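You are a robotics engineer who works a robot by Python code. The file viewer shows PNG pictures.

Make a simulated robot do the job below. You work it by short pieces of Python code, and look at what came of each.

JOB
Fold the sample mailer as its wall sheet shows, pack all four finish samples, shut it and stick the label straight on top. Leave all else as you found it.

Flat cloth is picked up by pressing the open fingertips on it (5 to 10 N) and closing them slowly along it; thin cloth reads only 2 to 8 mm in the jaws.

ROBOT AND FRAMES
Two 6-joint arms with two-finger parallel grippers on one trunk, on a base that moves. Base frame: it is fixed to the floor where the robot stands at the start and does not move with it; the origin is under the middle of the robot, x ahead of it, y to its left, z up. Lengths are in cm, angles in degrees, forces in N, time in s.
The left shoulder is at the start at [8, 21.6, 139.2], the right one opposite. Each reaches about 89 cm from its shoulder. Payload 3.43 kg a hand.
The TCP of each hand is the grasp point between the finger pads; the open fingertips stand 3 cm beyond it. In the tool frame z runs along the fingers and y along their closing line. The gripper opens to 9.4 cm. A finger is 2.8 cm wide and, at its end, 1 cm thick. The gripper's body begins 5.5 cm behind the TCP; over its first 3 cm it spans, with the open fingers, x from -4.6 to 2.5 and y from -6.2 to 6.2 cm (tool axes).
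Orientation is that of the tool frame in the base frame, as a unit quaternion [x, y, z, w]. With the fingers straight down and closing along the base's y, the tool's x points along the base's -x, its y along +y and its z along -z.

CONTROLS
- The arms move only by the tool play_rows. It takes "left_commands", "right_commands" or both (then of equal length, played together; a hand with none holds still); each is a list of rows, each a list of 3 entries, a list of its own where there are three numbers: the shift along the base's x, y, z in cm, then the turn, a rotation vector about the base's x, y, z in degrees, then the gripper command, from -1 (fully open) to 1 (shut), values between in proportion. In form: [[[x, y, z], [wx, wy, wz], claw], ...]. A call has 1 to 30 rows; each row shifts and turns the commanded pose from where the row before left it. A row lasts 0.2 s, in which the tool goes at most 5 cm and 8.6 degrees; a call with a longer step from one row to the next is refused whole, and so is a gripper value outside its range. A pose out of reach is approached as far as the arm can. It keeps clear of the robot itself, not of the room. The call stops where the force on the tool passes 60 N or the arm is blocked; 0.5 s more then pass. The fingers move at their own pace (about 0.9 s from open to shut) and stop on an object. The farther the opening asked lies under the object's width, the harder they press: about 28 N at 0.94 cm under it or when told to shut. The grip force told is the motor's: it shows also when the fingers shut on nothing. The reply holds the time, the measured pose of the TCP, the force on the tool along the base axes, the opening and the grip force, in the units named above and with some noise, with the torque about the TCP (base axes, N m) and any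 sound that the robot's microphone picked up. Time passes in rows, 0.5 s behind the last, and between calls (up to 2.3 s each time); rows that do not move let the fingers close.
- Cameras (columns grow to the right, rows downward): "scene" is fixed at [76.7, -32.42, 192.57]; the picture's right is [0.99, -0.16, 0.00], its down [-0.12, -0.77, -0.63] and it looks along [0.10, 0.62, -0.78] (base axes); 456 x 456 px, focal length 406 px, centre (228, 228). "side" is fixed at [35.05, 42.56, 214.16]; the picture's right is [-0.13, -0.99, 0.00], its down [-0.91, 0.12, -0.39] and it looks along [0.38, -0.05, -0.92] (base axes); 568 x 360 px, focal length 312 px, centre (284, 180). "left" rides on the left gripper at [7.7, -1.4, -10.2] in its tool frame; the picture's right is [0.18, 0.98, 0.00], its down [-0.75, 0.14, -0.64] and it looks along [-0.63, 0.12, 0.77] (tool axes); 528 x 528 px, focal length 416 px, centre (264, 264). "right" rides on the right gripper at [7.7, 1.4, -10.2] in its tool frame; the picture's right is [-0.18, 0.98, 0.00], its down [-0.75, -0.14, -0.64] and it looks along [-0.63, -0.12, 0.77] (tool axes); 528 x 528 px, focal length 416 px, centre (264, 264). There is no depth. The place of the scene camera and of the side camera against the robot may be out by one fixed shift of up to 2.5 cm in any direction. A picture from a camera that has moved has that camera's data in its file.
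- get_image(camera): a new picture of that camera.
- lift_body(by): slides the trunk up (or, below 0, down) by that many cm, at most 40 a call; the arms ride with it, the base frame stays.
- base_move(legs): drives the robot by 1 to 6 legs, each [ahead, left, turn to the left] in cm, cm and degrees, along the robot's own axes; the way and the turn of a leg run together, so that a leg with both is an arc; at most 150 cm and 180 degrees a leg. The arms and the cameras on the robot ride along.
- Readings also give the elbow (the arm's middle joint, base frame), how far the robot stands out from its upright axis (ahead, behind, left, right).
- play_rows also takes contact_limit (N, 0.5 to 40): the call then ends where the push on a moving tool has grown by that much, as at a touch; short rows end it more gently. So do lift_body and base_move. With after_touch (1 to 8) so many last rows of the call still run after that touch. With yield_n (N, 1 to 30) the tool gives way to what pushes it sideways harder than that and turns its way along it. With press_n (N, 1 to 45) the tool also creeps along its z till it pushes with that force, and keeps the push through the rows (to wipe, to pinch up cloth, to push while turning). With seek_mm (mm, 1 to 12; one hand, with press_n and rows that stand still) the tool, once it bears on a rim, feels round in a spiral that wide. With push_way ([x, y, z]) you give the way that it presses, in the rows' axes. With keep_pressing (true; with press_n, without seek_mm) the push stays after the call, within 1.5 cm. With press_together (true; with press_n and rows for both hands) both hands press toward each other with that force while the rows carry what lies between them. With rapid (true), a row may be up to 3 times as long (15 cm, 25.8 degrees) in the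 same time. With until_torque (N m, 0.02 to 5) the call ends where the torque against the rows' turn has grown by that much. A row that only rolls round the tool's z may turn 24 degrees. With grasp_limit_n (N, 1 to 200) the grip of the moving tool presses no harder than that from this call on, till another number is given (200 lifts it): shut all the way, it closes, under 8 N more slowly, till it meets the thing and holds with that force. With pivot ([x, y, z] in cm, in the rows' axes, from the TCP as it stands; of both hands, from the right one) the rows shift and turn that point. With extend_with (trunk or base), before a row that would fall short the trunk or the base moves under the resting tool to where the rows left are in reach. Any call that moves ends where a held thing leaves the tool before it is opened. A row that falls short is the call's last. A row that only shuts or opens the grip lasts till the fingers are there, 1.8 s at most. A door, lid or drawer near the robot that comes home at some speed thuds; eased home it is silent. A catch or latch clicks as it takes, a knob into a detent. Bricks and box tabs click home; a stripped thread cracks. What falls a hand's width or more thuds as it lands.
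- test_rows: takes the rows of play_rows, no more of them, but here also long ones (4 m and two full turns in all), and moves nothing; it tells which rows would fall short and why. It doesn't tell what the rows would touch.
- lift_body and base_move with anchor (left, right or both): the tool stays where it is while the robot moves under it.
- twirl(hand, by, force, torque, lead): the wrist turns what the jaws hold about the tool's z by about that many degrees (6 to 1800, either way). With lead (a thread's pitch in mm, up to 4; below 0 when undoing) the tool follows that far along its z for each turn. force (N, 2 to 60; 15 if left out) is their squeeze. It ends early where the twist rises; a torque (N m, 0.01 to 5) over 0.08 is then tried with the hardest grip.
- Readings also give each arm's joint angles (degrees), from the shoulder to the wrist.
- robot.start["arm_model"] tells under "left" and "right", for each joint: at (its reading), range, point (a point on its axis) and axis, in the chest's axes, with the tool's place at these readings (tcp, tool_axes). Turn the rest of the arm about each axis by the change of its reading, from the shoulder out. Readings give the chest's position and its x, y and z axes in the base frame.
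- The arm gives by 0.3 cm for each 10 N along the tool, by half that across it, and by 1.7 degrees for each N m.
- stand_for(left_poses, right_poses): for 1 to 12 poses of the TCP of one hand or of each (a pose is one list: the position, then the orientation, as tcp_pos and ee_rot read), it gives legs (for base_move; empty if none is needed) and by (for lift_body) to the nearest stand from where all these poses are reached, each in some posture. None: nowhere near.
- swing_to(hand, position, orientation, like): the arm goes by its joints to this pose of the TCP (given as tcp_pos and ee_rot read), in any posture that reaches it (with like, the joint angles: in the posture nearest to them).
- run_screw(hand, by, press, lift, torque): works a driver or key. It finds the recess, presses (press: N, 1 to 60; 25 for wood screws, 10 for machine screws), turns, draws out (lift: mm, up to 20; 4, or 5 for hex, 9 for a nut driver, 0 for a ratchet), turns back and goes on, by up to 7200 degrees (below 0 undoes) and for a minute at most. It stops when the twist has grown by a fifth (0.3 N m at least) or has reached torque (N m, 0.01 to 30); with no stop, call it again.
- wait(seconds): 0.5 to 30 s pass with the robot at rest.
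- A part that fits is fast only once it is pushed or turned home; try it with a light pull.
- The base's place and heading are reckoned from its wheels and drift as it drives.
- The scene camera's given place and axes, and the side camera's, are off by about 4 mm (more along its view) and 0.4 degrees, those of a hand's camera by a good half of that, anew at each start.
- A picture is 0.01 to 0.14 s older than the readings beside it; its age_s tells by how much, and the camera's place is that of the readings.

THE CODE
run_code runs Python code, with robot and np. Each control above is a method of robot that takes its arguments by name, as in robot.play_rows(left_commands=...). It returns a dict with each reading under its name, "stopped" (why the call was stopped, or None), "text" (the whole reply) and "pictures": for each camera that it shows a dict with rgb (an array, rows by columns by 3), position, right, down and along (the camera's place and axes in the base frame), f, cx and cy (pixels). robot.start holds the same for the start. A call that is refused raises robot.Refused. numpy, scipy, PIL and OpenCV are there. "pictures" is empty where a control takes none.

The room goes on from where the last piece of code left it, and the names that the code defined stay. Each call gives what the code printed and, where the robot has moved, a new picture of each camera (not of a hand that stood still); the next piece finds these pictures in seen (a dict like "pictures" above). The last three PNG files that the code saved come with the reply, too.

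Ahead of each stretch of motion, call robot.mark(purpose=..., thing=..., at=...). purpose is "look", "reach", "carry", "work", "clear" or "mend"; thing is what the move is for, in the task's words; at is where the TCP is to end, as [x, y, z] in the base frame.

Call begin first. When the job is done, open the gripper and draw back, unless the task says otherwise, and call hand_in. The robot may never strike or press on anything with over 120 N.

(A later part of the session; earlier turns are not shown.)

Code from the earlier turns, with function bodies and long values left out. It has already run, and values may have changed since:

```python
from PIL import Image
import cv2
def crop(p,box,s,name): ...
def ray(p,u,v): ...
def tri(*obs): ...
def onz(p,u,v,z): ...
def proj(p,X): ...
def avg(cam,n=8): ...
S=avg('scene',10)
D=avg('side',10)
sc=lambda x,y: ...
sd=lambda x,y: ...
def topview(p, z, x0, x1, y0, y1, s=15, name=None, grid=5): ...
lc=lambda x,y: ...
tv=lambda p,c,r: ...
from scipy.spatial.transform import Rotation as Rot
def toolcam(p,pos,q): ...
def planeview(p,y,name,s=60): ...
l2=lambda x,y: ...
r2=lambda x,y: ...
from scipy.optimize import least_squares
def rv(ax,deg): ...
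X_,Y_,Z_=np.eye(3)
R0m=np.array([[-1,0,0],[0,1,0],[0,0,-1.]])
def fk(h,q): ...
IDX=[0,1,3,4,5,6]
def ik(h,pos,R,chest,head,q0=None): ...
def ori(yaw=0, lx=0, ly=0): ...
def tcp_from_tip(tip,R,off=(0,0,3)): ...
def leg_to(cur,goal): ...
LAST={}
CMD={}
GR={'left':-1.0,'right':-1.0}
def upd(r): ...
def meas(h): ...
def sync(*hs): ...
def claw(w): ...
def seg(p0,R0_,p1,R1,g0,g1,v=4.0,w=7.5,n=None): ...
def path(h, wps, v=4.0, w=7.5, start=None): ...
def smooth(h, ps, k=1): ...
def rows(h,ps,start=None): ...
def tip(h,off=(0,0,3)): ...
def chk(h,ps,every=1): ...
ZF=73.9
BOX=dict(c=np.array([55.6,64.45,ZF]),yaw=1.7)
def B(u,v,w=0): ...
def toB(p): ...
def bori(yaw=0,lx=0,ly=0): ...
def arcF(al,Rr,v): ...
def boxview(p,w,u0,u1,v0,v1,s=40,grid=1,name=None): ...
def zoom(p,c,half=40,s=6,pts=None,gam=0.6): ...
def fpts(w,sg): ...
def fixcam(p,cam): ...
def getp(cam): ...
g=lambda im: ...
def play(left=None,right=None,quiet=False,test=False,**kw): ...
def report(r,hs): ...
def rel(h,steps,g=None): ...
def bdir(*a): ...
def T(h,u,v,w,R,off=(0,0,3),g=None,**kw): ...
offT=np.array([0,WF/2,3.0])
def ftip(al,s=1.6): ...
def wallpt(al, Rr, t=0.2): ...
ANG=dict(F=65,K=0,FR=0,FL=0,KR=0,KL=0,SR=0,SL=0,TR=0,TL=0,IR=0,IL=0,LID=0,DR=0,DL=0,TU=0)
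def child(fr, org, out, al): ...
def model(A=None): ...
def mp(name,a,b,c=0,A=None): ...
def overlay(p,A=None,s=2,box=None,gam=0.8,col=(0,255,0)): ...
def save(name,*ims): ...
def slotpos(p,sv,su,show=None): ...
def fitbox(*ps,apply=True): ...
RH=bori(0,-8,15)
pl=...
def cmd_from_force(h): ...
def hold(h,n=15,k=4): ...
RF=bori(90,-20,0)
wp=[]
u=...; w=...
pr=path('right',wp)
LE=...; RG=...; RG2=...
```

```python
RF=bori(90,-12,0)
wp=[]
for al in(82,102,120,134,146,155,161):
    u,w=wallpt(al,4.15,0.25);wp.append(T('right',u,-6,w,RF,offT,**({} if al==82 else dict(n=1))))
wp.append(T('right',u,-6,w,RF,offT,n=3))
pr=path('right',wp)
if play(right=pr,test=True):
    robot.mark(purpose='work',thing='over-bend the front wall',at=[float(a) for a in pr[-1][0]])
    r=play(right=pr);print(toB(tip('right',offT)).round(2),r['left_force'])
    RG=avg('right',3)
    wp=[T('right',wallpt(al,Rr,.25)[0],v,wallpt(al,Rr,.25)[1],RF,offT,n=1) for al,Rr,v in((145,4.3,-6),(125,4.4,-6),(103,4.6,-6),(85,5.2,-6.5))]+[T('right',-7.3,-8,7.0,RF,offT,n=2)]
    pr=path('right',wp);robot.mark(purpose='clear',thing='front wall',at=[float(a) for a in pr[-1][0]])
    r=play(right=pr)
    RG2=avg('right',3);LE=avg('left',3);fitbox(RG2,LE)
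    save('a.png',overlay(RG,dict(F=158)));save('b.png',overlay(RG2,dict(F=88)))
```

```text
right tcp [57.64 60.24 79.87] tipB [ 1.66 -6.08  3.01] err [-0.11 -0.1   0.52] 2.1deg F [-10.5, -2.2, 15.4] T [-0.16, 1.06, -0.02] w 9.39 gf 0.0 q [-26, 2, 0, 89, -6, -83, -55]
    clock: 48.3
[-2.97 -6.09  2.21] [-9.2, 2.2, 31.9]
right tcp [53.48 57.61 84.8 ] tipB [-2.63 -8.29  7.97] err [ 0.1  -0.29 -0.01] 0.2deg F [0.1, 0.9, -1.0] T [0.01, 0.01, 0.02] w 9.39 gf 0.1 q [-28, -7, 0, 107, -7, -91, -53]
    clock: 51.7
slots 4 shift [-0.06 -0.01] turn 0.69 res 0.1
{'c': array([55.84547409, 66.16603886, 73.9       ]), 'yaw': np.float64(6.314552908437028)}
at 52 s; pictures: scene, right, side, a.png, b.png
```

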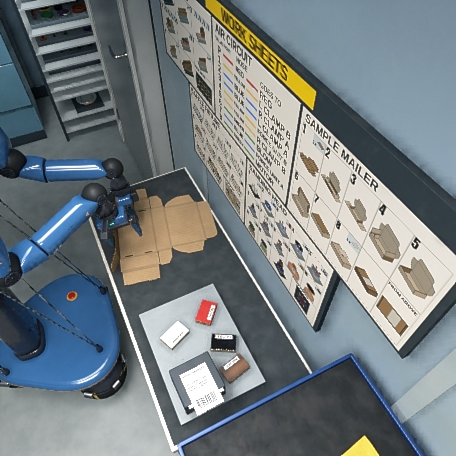

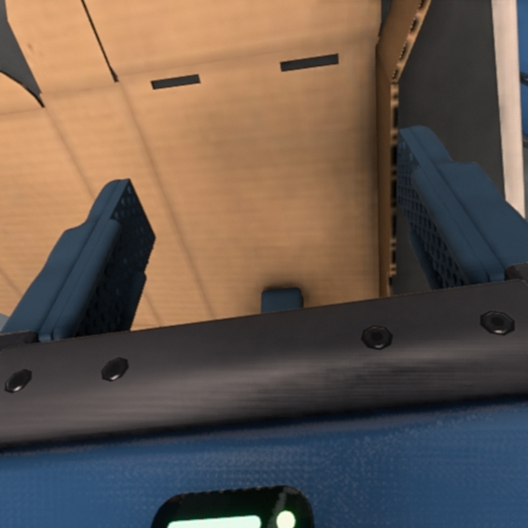

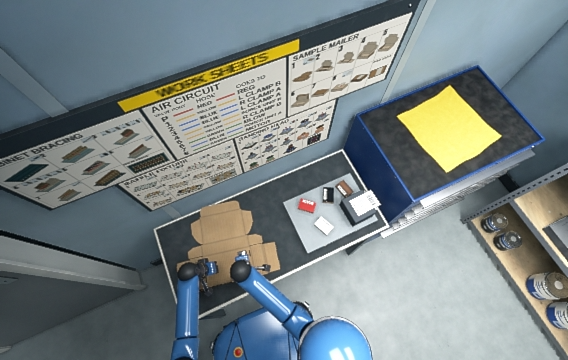

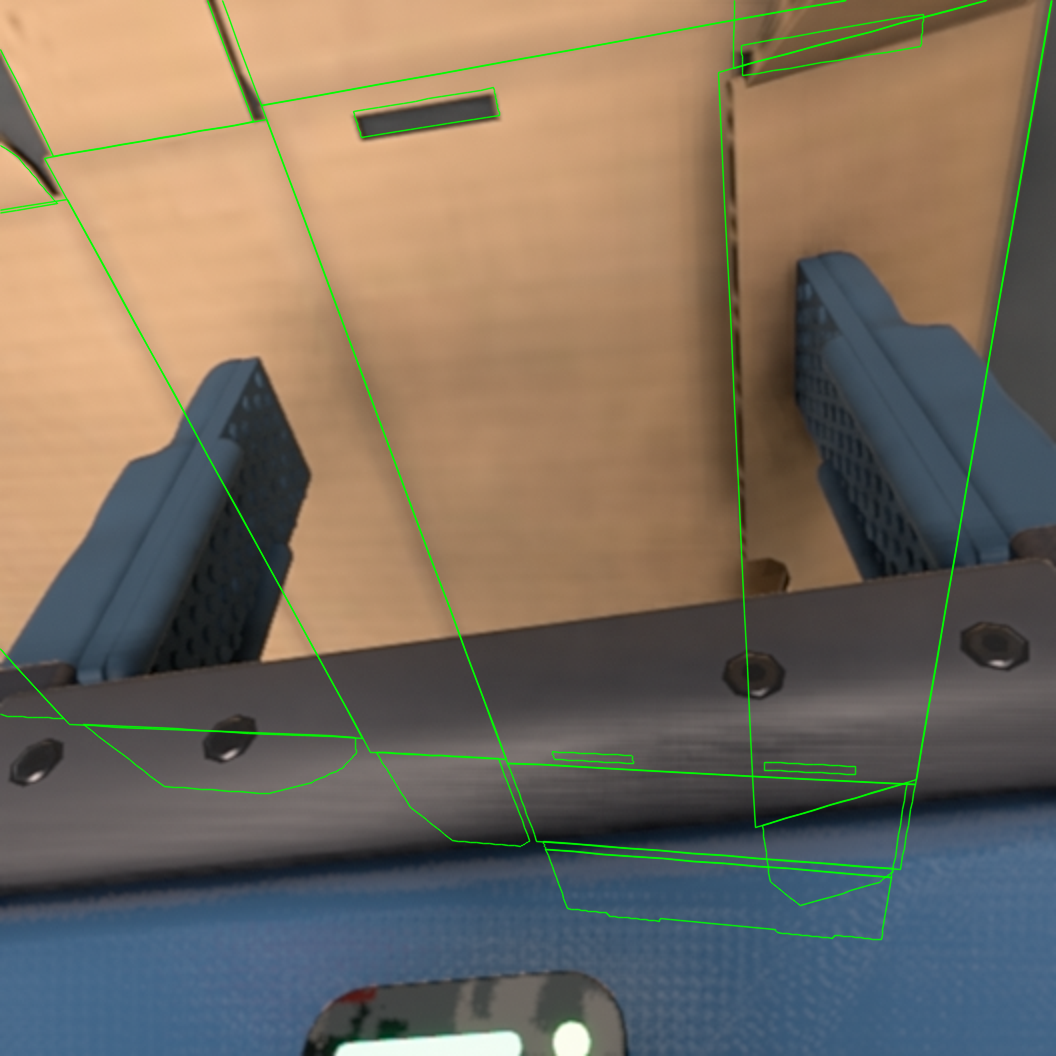

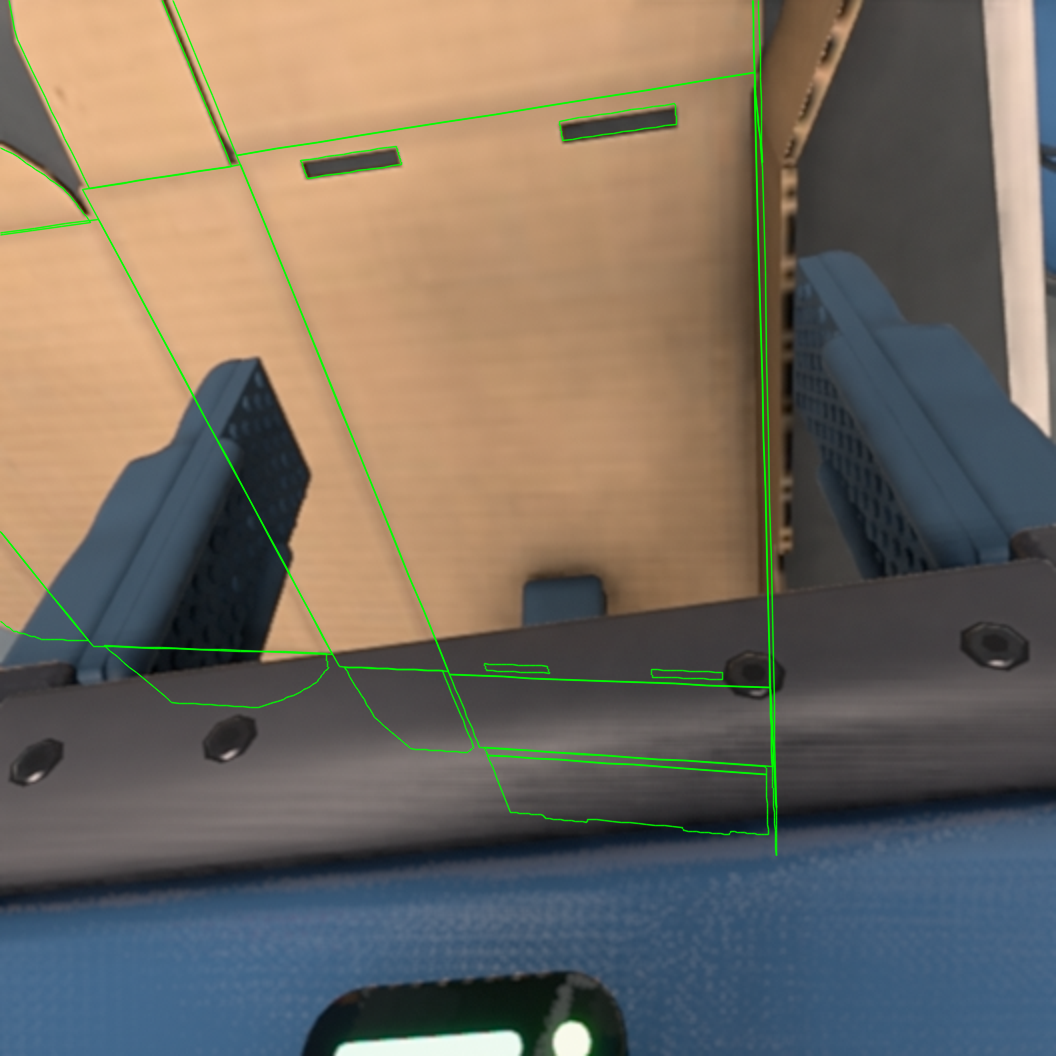

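```python
ANG.update(F=83,FR=-22,FL=-22)
mod=np.array([(3.45,10.15),(-3.45,10.15),(3.45,-10.15),(-3.45,-10.15),(6.3,21.8),(-6.3,21.8),(6.3,-21.8),(-6.3,-21.8),(22.4,13.9),(22.4,-13.9)])
W3=np.array([55.66,64.55,ZF])+np.c_[mod,np.zeros(len(mod))]@rv(Z_,1.7).T
obsS=[(318,546),(321,654),(643,541),(645,653),(133,508),(136,701),(829,496),(832,689),(249,244),(700,236)]
obsD=[(324,575),(327,686),(648,569),(650,680),(139,539),(141,732),(836,523),(840,716),(257,271),(705,260)]
def adj(p,x):
    o=dict(p);R=Rot.from_rotvec(np.radians(x[3:])).as_matrix();o['position']=np.array(p['position'])+x[:3]
    for k in('right','down','along'):o[k]=R@np.array(p[k])
    return o
CAL={}
for nm,p,ob in(('scene',S,obsS),('side',D,obsD)):
    uv=np.array([tv(p,*o)[1:] for o in ob])
    s_=least_squares(lambda x:np.r_[(proj(adj(p,x),W3)-uv).ravel()/0.35,x[:3]/1.5,x[3:]/0.4],np.zeros(6))
    CAL[nm]=s_.x;print(nm,s_.x.round(2),np.abs(s_.fun[:20]).max()*.35)
_fix=fixcam
def fixcam(p,cam): return adj(p,CAL[cam]) if cam in CAL else _fix(p,cam)
S0,D0=fixcam(S,'scene'),fixcam(D,'side')
Sn=avg('scene',6);Dn=avg('side',6)
save('a.png',overlay(Sn,s=5,box=(80,160,240,310)),overlay(Dn,s=5,box=(140,185,300,335)))
topview(D0,73.65,30,90,35,100,15,'b.png');
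for nm,pt in dict(FL=(175,780),BL=(57,398),FR=(995,383),BR=(810,78)).items(): print(nm,onz(D0,140+pt[0]/4,130+pt[1]/4,73.65).round(1))
print(onz(S0,70+54/4,160+165/4,73.65).round(1),onz(S0,70+462/4,160+32/4,73.65).round(1))
print([onz(RG2,u/2,v/2,73.65).round(2) for u,v in((1033,10),(1052,420))])
```

```text
scene [-0.29  1.88  0.06 -0.15  0.18  0.73] 0.7605061267508404
side [ 0.19  1.35 -0.75  0.23  0.07  0.44] 0.7015489467989937
FL [35.  85.7 73.6]
BL [76.5 99.  73.6]
FR [64.8 -7.6 73.6]
BR [106.3   5.7  73.6]
[35.3 85.3 73.6] [76.9 98.3 73.6]
[array([45.18, 53.91, 73.65]), array([42.  , 63.65, 73.65])]
at 52 s; pictures: a.png, b.png
```

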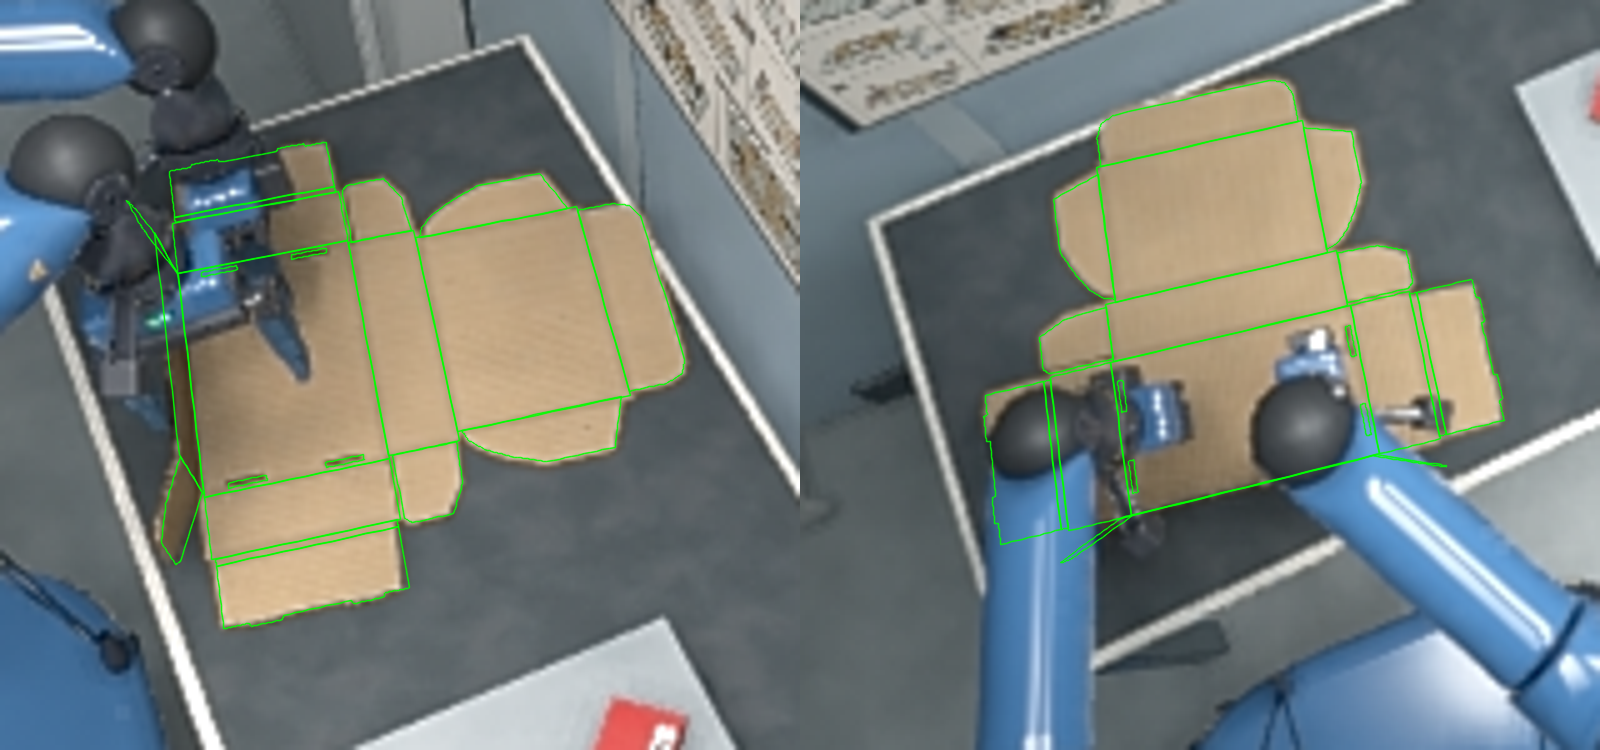

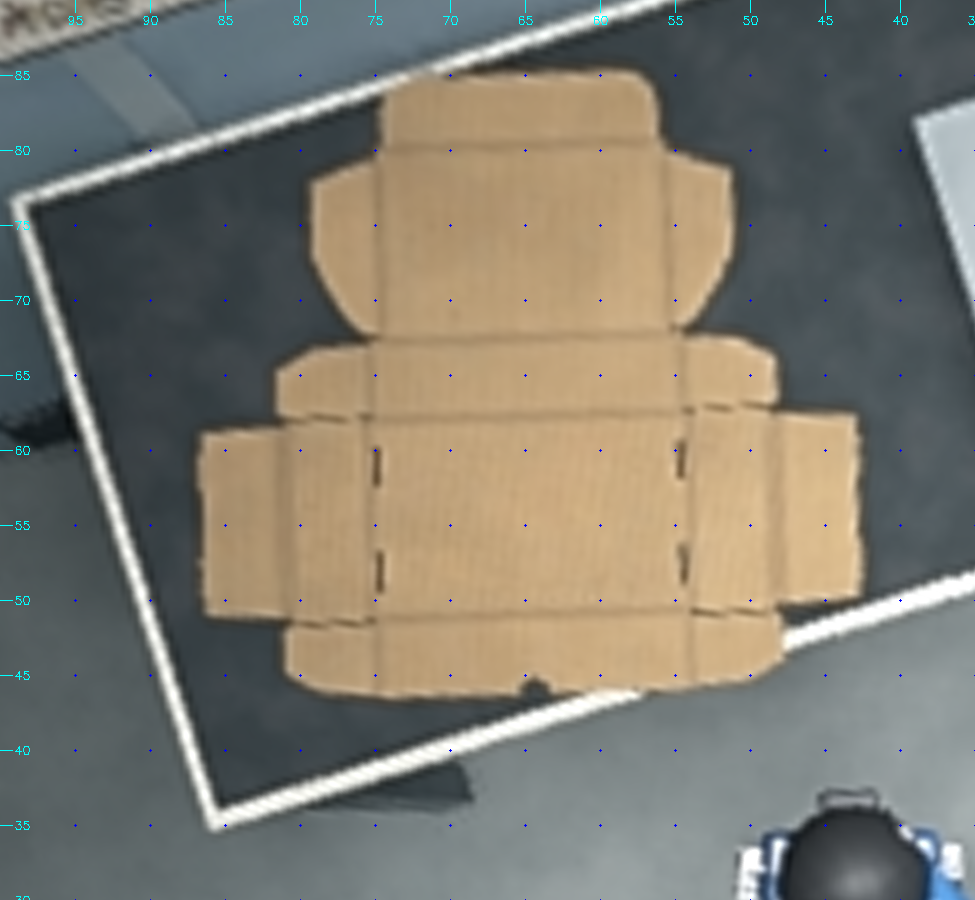

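```python
from matplotlib.path import Path as MPath
```

```text
Traceback (most recent call last):
  File "code33", line 2, in <module>
    from matplotlib.path import Path as MPath
ModuleNotFoundError: No module named 'matplotlib'
at 52 s; pictures: none, as the robot has not moved
```

```python
def gboxes(h,w):
    cy=-1.4 if h=='left' else 1.4;o=w/2
    return dict(fp=((-1.35,o,.8),(1.35,o+1.05,3)),fm=((-1.35,-o-1.05,.8),(1.35,-o,3)),fp2=((-1.45,o,-5.5),(1.45,o+1.45,.8)),fm2=((-1.45,-o-1.45,-5.5),(1.45,-o,.8)),
      body=((-4.6,-6.2,-8.5),(2.5,6.2,-5.5)),neck=((-4.6,-4.5,-17),(3.5,4.5,-8.5)),ball=((-3.8,-3.8,-24.3),(3.8,3.8,-17)),cam=((6.3,cy-2,-13.5),(10.6,cy+2,-9.2)),arm=((3.5,cy-1.2,-16),(8,cy+1.2,-12.5)))
def sdbox(P,lo,hi):
    lo=np.array(lo);hi=np.array(hi);q=np.abs(P-(lo+hi)/2)-(hi-lo)/2
    return np.linalg.norm(np.maximum(q,0),axis=-1)+np.minimum(q.max(-1),0)
_PP={}
def ppts(k,poly):
    if k not in _PP:
        P=np.array(poly,float);e=[]
        for i in range(len(P)):
            a,b=P[i],P[(i+1)%len(P)];n=int(np.linalg.norm(b-a)/.15)+1;e+=list(a+(b-a)*np.arange(n)[:,None]/n)
        g=np.stack(np.meshgrid(np.arange(P[:,0].min(),P[:,0].max(),.25),np.arange(P[:,1].min(),P[:,1].max(),.25)),-1).reshape(-1,2)
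        c=(P*100).astype(np.float32);g=[q for q in g if cv2.pointPolygonTest(c,(float(q[0]*100),float(q[1]*100)),False)>0]
        _PP[k]=np.array(e+g)
    return _PP[k]
def cloud(A=None,only=None):
    out={};Rb=rv(Z_,BOX['yaw'])
    for k,((o,ex,ey,n),poly) in model(A).items():
        if k.startswith('slot') or(only and k not in only): continue
        q=ppts(k,poly);P=o+q[:,:1]*ex+q[:,1:]*ey
        out[k]=BOX['c']+np.vstack([P,P-0.25*n])@Rb.T
    return out
def wid(g): return (1-g)/2*9.4
def clear(h,p,R,g,A=None,only=None,thr=1.0,cl=None):
    res=[]
    for k,P in (cl or cloud(A,only)).items():
        Q=(P-p)@R
        if np.linalg.norm(Q-[0,0,-10],axis=1).min()>17: continue
        for nm,(lo,hi) in gboxes(h,wid(g)).items():
            d=sdbox(Q,lo,hi).min()
            if d<thr: res.append((round(float(d),2),k,nm))
    return sorted(res)
def gpts(h,p,R,g):
    o={}
    for nm,(lo,hi) in gboxes(h,wid(g)).items():
        P=np.stack(np.meshgrid(*[np.linspace(a,b,max(2,int((b-a)/1.0)+1)) for a,b in zip(lo,hi)]),-1).reshape(-1,3);o[nm]=p+P@R.T
    return o
def lowest(h,p,R,g): return {k:round(float(v[:,2].min()-ZF),1) for k,v in gpts(h,p,R,g).items() if k in('fp','fm','body','cam')}
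def handgap(L,Rr):
    P=np.vstack(list(gpts('left',*L[:3]).values()));Q=(P-Rr[0])@Rr[1]
    return round(float(min(sdbox(Q,lo,hi).min() for lo,hi in gboxes('right',wid(Rr[2])).values())),1)
def aori(az,lean,roll=0):
    # wrist leans by lean toward azimuth az (box frame; 0 = back, 90 = left, 180 = front, -90 = right); roll = yaw before leaning
    a=np.radians(az);return rv(Z_,BOX['yaw'])@rv([-np.sin(a),np.cos(a),0],lean)@rv(Z_,roll)@R0m
def ikp(h,p,R,z=None,q0=None):
    ch=np.array(LAST['chest position'],float)
    if z: ch[2]=z
    q,e,mg=ik(h,p,R,ch,LAST['robot x, y, heading'][2],q0 if q0 is not None else LAST[h+'_joint angles']);return ('!%.1f '%e if e>.1 else '')+'m%.0f '%mg+str(q[IDX].round().astype(int).tolist())
BOXNOW=dict(c=BOX['c'].copy(),yaw=BOX['yaw']);BOX.update(c=np.array([50,69.8,ZF]),yaw=0.0)
for z in(139,133):
    print('chest',z)
    for nm,h,a,R in[('wedge','right',(25.8,-7,2.5),aori(-103,62,-13)),('lid90','right',(8,-7,17),aori(-103,55,-13)),('lid125','right',(-2.5,-7,14.5),aori(-110,50,-20)),('holdL','left',(-3.1,4,.4),bori(-90,-25,5)),('pinchL','left',(-7,3.5,1.3),bori(-90,-30,0)),
      ('hookR','right',(-5.5,-21,-1.5),bori(0,0,-35)),('sideR','right',(0,-11.3,4.4),bori(0,0,-55)),('squeezeR','right',(0,-10.5,.3),bori(0,0,0)),('hookL','left',(-5.5,21,-1.5),bori(0,0,35)),('sideL','left',(0,11.3,4.4),bori(0,0,55)),('squeezeL','left',(0,10.5,.3),bori(0,0,0)),('holdR','right',(-1,-4,.4),bori(90,-15,-15)),('earKL','left',(8.5,15,3),aori(90,50,0)),('earKR','right',(8.5,-15,3),aori(-90,50,0))]:
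        print('  ',nm,ikp(h,T(h,*a,R)[0],R,z))
BOX.update(BOXNOW)
```

```text
chest 139
   wedge !0.2 m10 [6, 35, 12, 81, -56, -34]
   lid90 m36 [-2, -11, 111, 48, -72, 26]
   lid125 m25 [-19, -28, 122, 34, -55, 44]
   holdL m45 [-20, -21, 102, 3, -56, -85]
   pinchL m38 [-30, -28, 107, -10, -50, -70]
   hookR m38 [16, -24, 97, 36, -77, -11]
   sideR m40 [7, -15, 91, 57, -75, -7]
   squeezeR m27 [-30, -3, 91, 0, -88, 45]
   hookL m17 [28, 10, 64, 25, -98, -44]
   sideL m10 [19, 14, 59, 45, -105, -34]
   squeezeL m27 [-10, -1, 89, 0, -88, -4]
   holdR m51 [-41, -9, 94, -5, -64, -31]
   earKL !0.1 m10 [16, 41, 12, 42, -86, -46]
   earKR m34 [13, -3, 80, 51, -81, -9]
chest 133
   wedge m51 [6, 20, 53, 67, -63, -6]
   lid90 m27 [-2, -10, 120, 46, -80, 34]
   lid125 m15 [-19, -28, 132, 30, -64, 50]
   holdL m33 [-20, -22, 114, 3, -67, -84]
   pinchL m28 [-30, -31, 119, -9, -60, -72]
   hookR m29 [16, -27, 110, 35, -86, -5]
   sideR m34 [7, -18, 104, 55, -81, 2]
   squeezeR m16 [-30, -4, 102, 0, -99, 45]
   hookL m6 [28, 7, 79, 27, -109, -39]
   sideL m1 [19, 10, 75, 48, -114, -24]
   squeezeL m17 [-10, -2, 100, 0, -98, -4]
   holdR m40 [-41, -10, 106, -4, -75, -32]
   earKL m11 [16, 27, 51, 43, -104, -30]
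   earKR m27 [13, -5, 93, 50, -88, 0]
at 52 s; pictures: none, as the robot has not moved
```

```python
def pad(ps,n): return ps+[ps[-1]]*(n-len(ps))
def check2(pl,pr,A=None,thr=0.6,every=1):
    n=max(len(pl or[]),len(pr or[]));L=pad(pl,n) if pl else [(*CMD['left'],GR['left'])]*n;Rr=pad(pr,n) if pr else [(*CMD['right'],GR['right'])]*n
    print('hand gap min',min(handgap(a,b) for a,b in zip(L,Rr)));cl=cloud(A)
    for h,ps in(('left',pl),('right',pr)):
        if ps:
            for i,q in list(enumerate(ps))[::every]:
                c=clear(h,*q,cl=cl,thr=thr)
                if c: print('  ',h,i,c[:3])
            chk(h,ps)
CMD['left']=(cmd_from_force('left'),CMD['left'][1])
RP=bori(-90,-7,0)
pl=path('left',[(meas('left')[0]+[0,0,1.0],None,1,dict(n=1)),(meas('left')[0]+[0,0,4.5],None,1,dict(n=1)),T('left',-3,4.5,8,bori(-45,-7,7),g=claw(2),n=6),T('left',-7.6,3.5,8.0,RP,g=claw(4),n=6),T('left',-7.35,3.5,5.8,RP,g=claw(4),n=2)])
TGT=dict(c=np.array([50,69.8,ZF]),yaw=0.0)
BOXNOW=dict(c=BOX['c'].copy(),yaw=BOX['yaw']);BOX.update(TGT)
RW=aori(-103,62,-13);tw=T('right',25,-16,12.5,RW,g=1,n=16)
BOX.update(BOXNOW)
pr=smooth('right',path('right',[tw]))
check2(pl,pr)
if play(pl,pr,test=True):
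    robot.mark(purpose='reach',thing='front wall, to tilt the blank; lid corner',at=[float(a) for a in pl[-1][0]])
    r=play(pl,pr)
    LE=avg('left',3);RG=avg('right',3);Sn=avg('scene',4);fitbox(LE)
    save('a.png',overlay(LE));save('b.png',overlay(Sn,s=5,box=(70,160,260,330)))
```

```text
hand gap min 5.5
left n 16 max err 0.00 min margin 20 [-32.  -7.   0. 104.  -3. -91. -67.]
right n 17 max err 0.00 min margin 21 [ 18.  15.   0.  68.  63. -78.  -2.]
left tcp [47.76 68.9  82.45] tipB [-7.36  3.61  5.57] err [-0.03  0.1  -0.23] 0.2deg F [0.0, -0.2, 0.8] T [0.01, 0.0, 0.03] w 3.99 gf 0.1 q [-32, -8, 0, 104, -3, -90, -66]
right tcp [74.44 51.05 87.82] tipB [ 17.7  -14.57  12.51] err [ 0.04 -0.17  0.01] 0.2deg F [0.3, 0.2, -0.1] T [0.04, 0.0, 0.01] w 0.02 gf 21.4 q [18, 15, 0, 68, 63, -78, -2]
    clock: 56.1
too few slots [] []
at 56 s; pictures: scene, right, left, side, a.png, b.png
```

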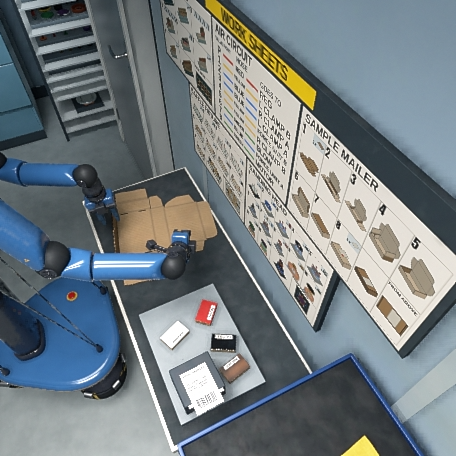

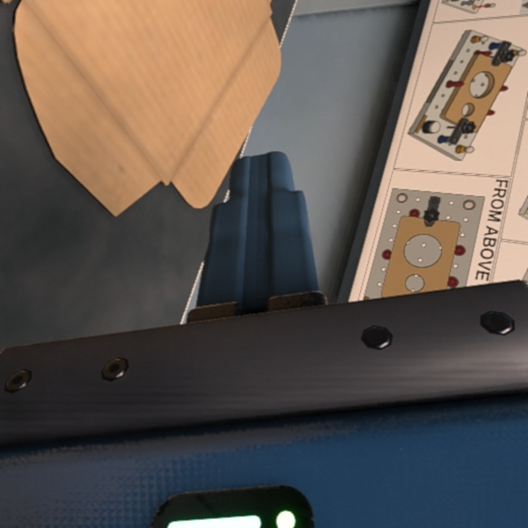

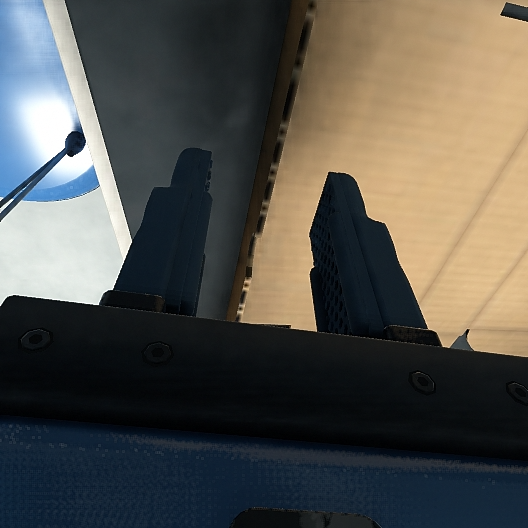

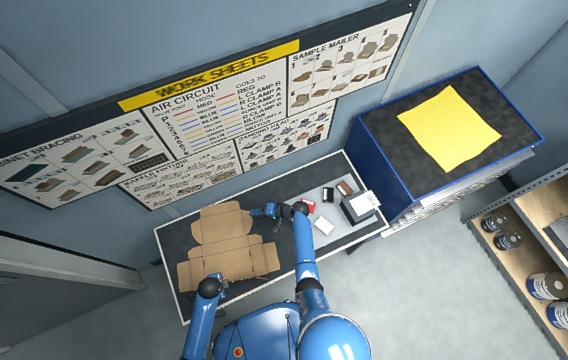

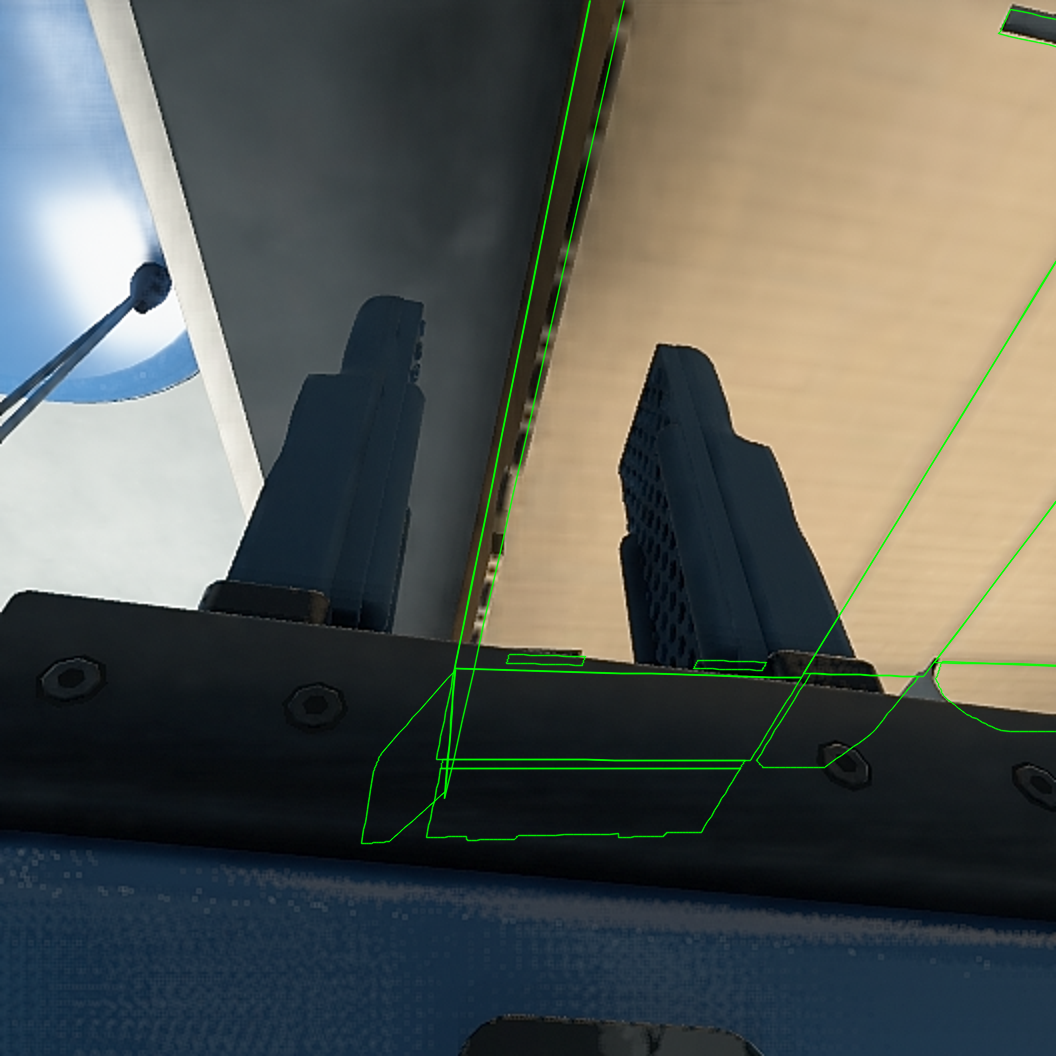

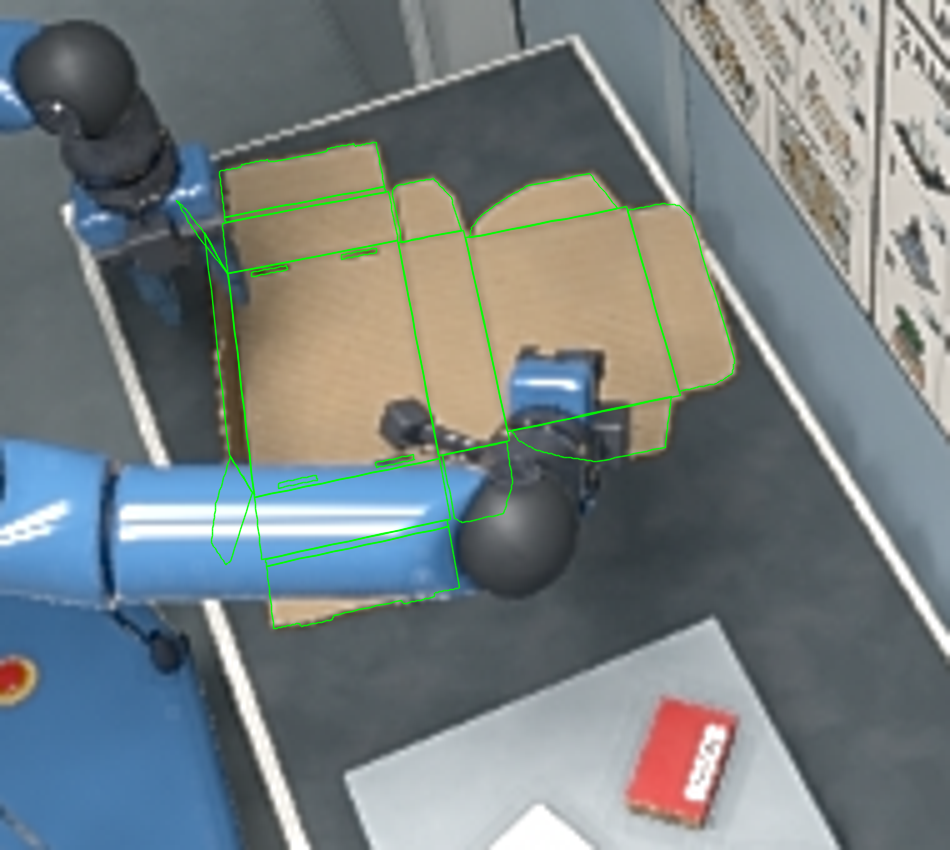

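```python
robot.mark(purpose='reach',thing='front wall, to tilt the blank',at=[float(a) for a in meas('left')[0]+[0.5,0,-4.3]])
r=upd(robot.lift_body(by=-4.3));sync();report(r,['left','right']);print(r['chest position'])
pl=path('left',[T('left',-6.85,3.5,1.3,RP,g=claw(1.5),n=2),T('left',-6.85,3.5,1.3,RP,g=1,n=1)])
r=play(pl+[pl[-1]]*2)
pG,RGp=CMD['left'];relp=toB(pG);relR=rv(Z_,-BOX['yaw'])@RGp
def tilted(c,yaw,th,dz):
    piv=np.array([-6.65,0,-0.1]);Rt_=rv(Y_,-th);Rb=rv(Z_,yaw)
    return c+Rb@(piv+Rt_@(relp-piv)+[0,0,dz]),Rb@Rt_@relR
c0,y0=BOX['c'].copy(),BOX['yaw']
pl=[(*tilted(c0+(TGT['c']-c0)*f,y0+(TGT['yaw']-y0)*f,th,dz),1) for f,th,dz in[(0.02,4,.3),(.1,9,.5),(.28,14,.6),(.5,18,.6),(.72,21,.6),(.9,22,.55),(1,22,.5),(1,22,.5)]]
if play(pl,test=True) and 0.1<r['left_width']<0.6:
    robot.mark(purpose='carry',thing='blank to the table corner, lid end tilted up',at=[float(a) for a in pl[-1][0]])
    r=play(pl);BOX.update(c=TGT['c'].copy(),yaw=TGT['yaw'])
    RG=avg('right',3);Sn=avg('scene',4);LE=avg('left',3)
    save('a.png',overlay(RG,dict(F=61)));save('b.png',overlay(Sn,dict(F=61),s=5,box=(70,160,260,330)))
```

```text
left tcp [47.73 68.89 77.99] tipB [-7.38  3.6   1.11] err [0. 0. 0.] 0.0deg F [0.1, 0.1, 0.3] T [0.03, -0.03, -0.01] w 3.99 gf 0.1 q [-32, -8, 0, 104, -3, -90, -66]
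right tcp [74.58 51.14 83.4 ] tipB [ 17.84 -14.5    8.09] err [0. 0. 0.] 0.0deg F [-0.4, 0.4, -0.8] T [-0.01, 0.01, 0.03] w 0.02 gf 21.7 q [18, 15, 0, 68, 63, -78, -2]
    clock: 57.3
[13.57, 54.82, 134.82]
left tcp [48.47 68.76 78.18] tipB [-6.69  3.4   1.3 ] err [ 0.18 -0.09  0.  ] 0.2deg F [0.8, -0.3, 0.3] T [0.04, -0.03, -0.06] w 0.69 gf 28.0 q [-32, -7, 0, 104, -3, -91, -67]
    clock: 58.9
at 59 s; pictures: scene, right, left, side
```

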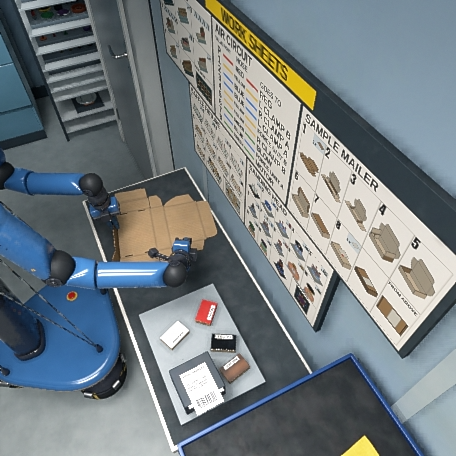

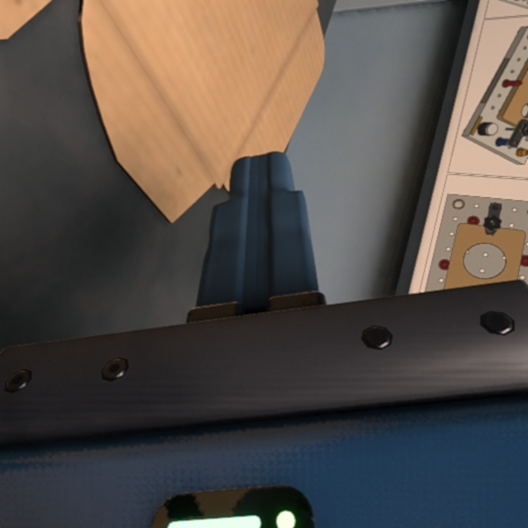

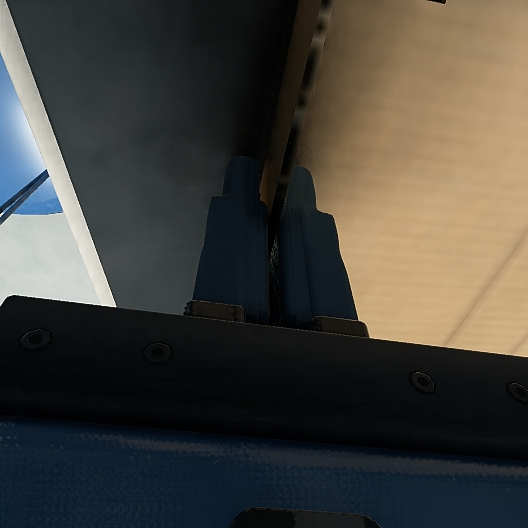

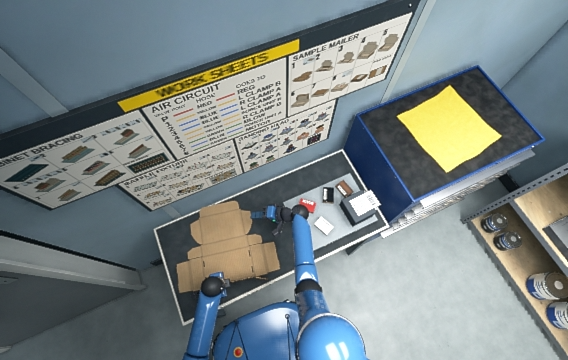

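```python
robot.mark(purpose='carry',thing='blank to the table corner, lid end tilted up',at=[float(a) for a in pl[-1][0]])
r=play(pl);BOX.update(c=TGT['c'].copy(),yaw=TGT['yaw'])
RG=avg('right',3);Sn=avg('scene',4);LE=avg('left',3)
save('a.png',overlay(RG,dict(F=61)));save('b.png',overlay(Sn,dict(F=61),s=5,box=(70,160,260,330)))
```

```text
left tcp [41.3  73.3  78.07] tipB [-12.23   8.53   1.54] err [ 0.11  0.   -0.08] 0.1deg F [-0.6, 0.9, 0.4] T [0.02, 0.01, 0.0] w 0.69 gf 28.6 q [-30, -31, 0, 117, -9, -59, -72]
    clock: 60.7
at 61 s; pictures: scene, left, side, a.png, b.png
```

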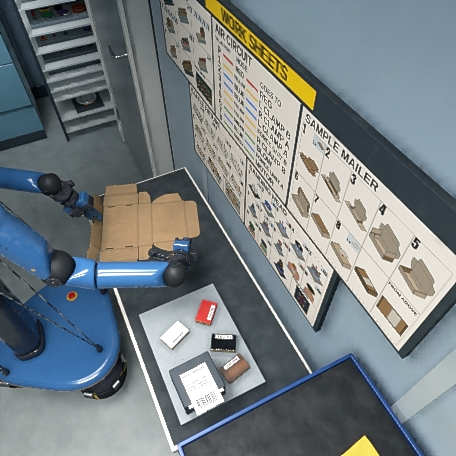

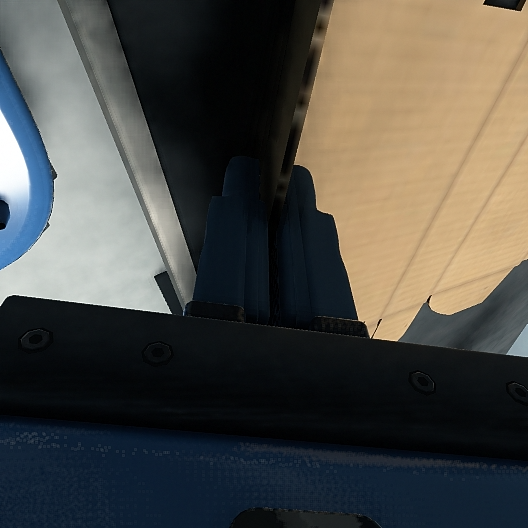

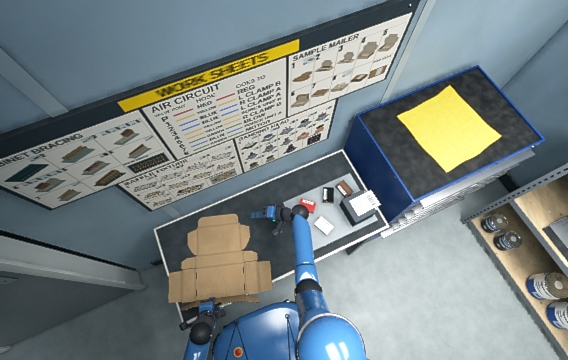

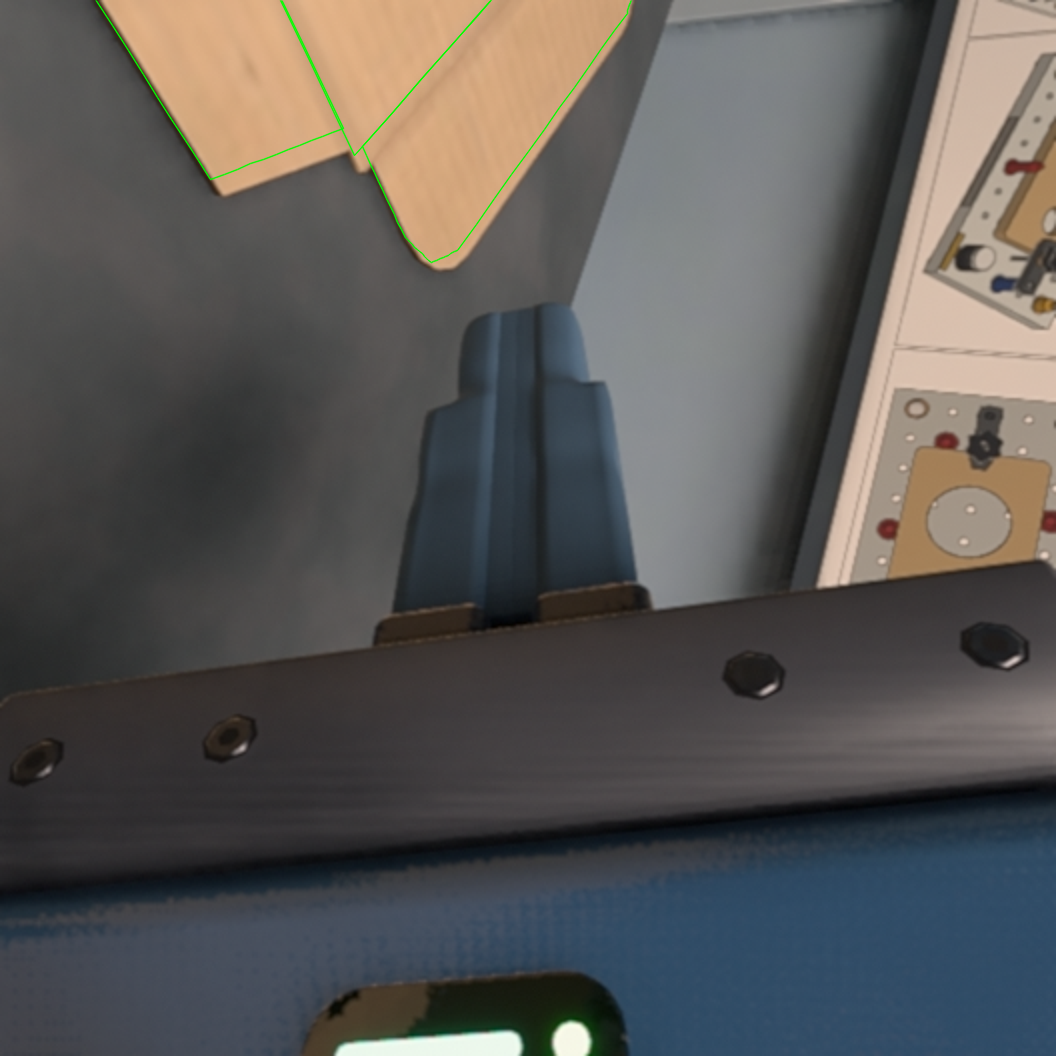

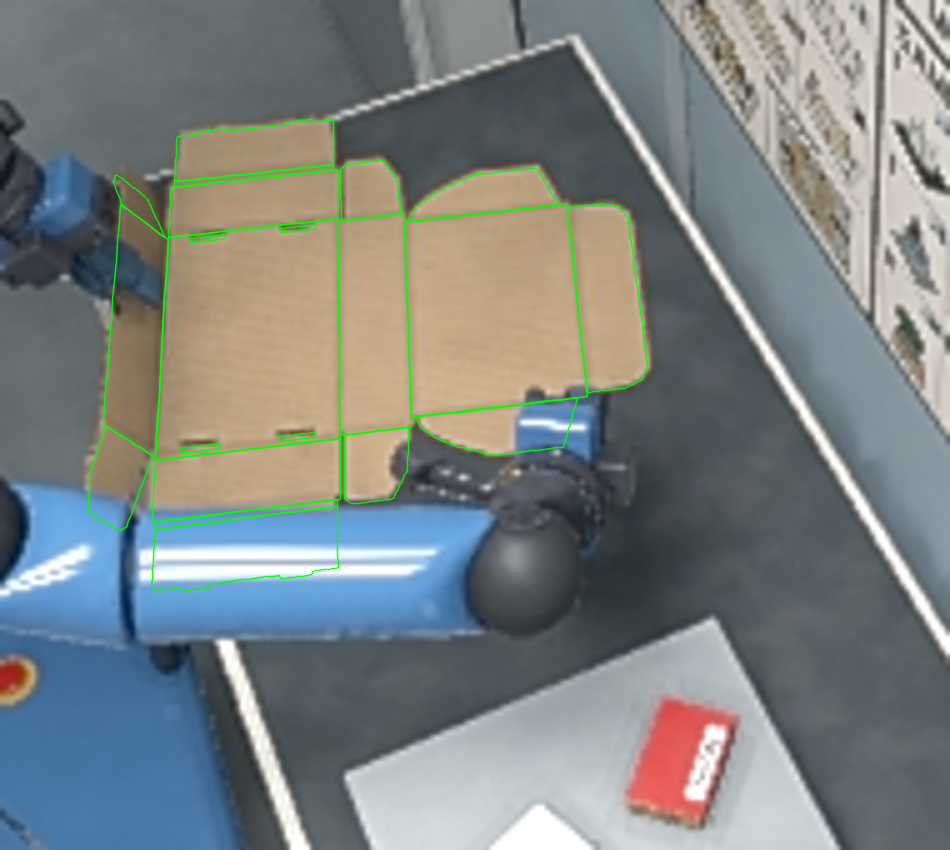

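```python
pl=path('left',[(CMD['left'][0]+[0,0,6.5],None,1,dict(v=1.7))]);pl=smooth('left',pl)
if play(pl,test=True):
    robot.mark(purpose='carry',thing='blank, lifted so the lid comes off the table',at=[float(a) for a in pl[-1][0]])
    r=play(pl+[pl[-1]]*2)
    RG=avg('right',3);Sn=avg('scene',4);LE=avg('left',3);Dn=avg('side',4)
    save('a.png',overlay(RG,False));save('b.png',overlay(Sn,False,s=5,box=(70,150,260,320)))
```

```text
left tcp [41.14 73.2  84.69] tipB [-7.41  3.4   8.16] err [-0.05 -0.1   0.04] 0.2deg F [0.3, 0.4, -0.1] T [0.02, 0.07, 0.02] w 0.69 gf 28.0 q [-30, -32, 0, 129, -8, -70, -73]
    clock: 62.2
at 62 s; pictures: scene, left, side, a.png, b.png
```

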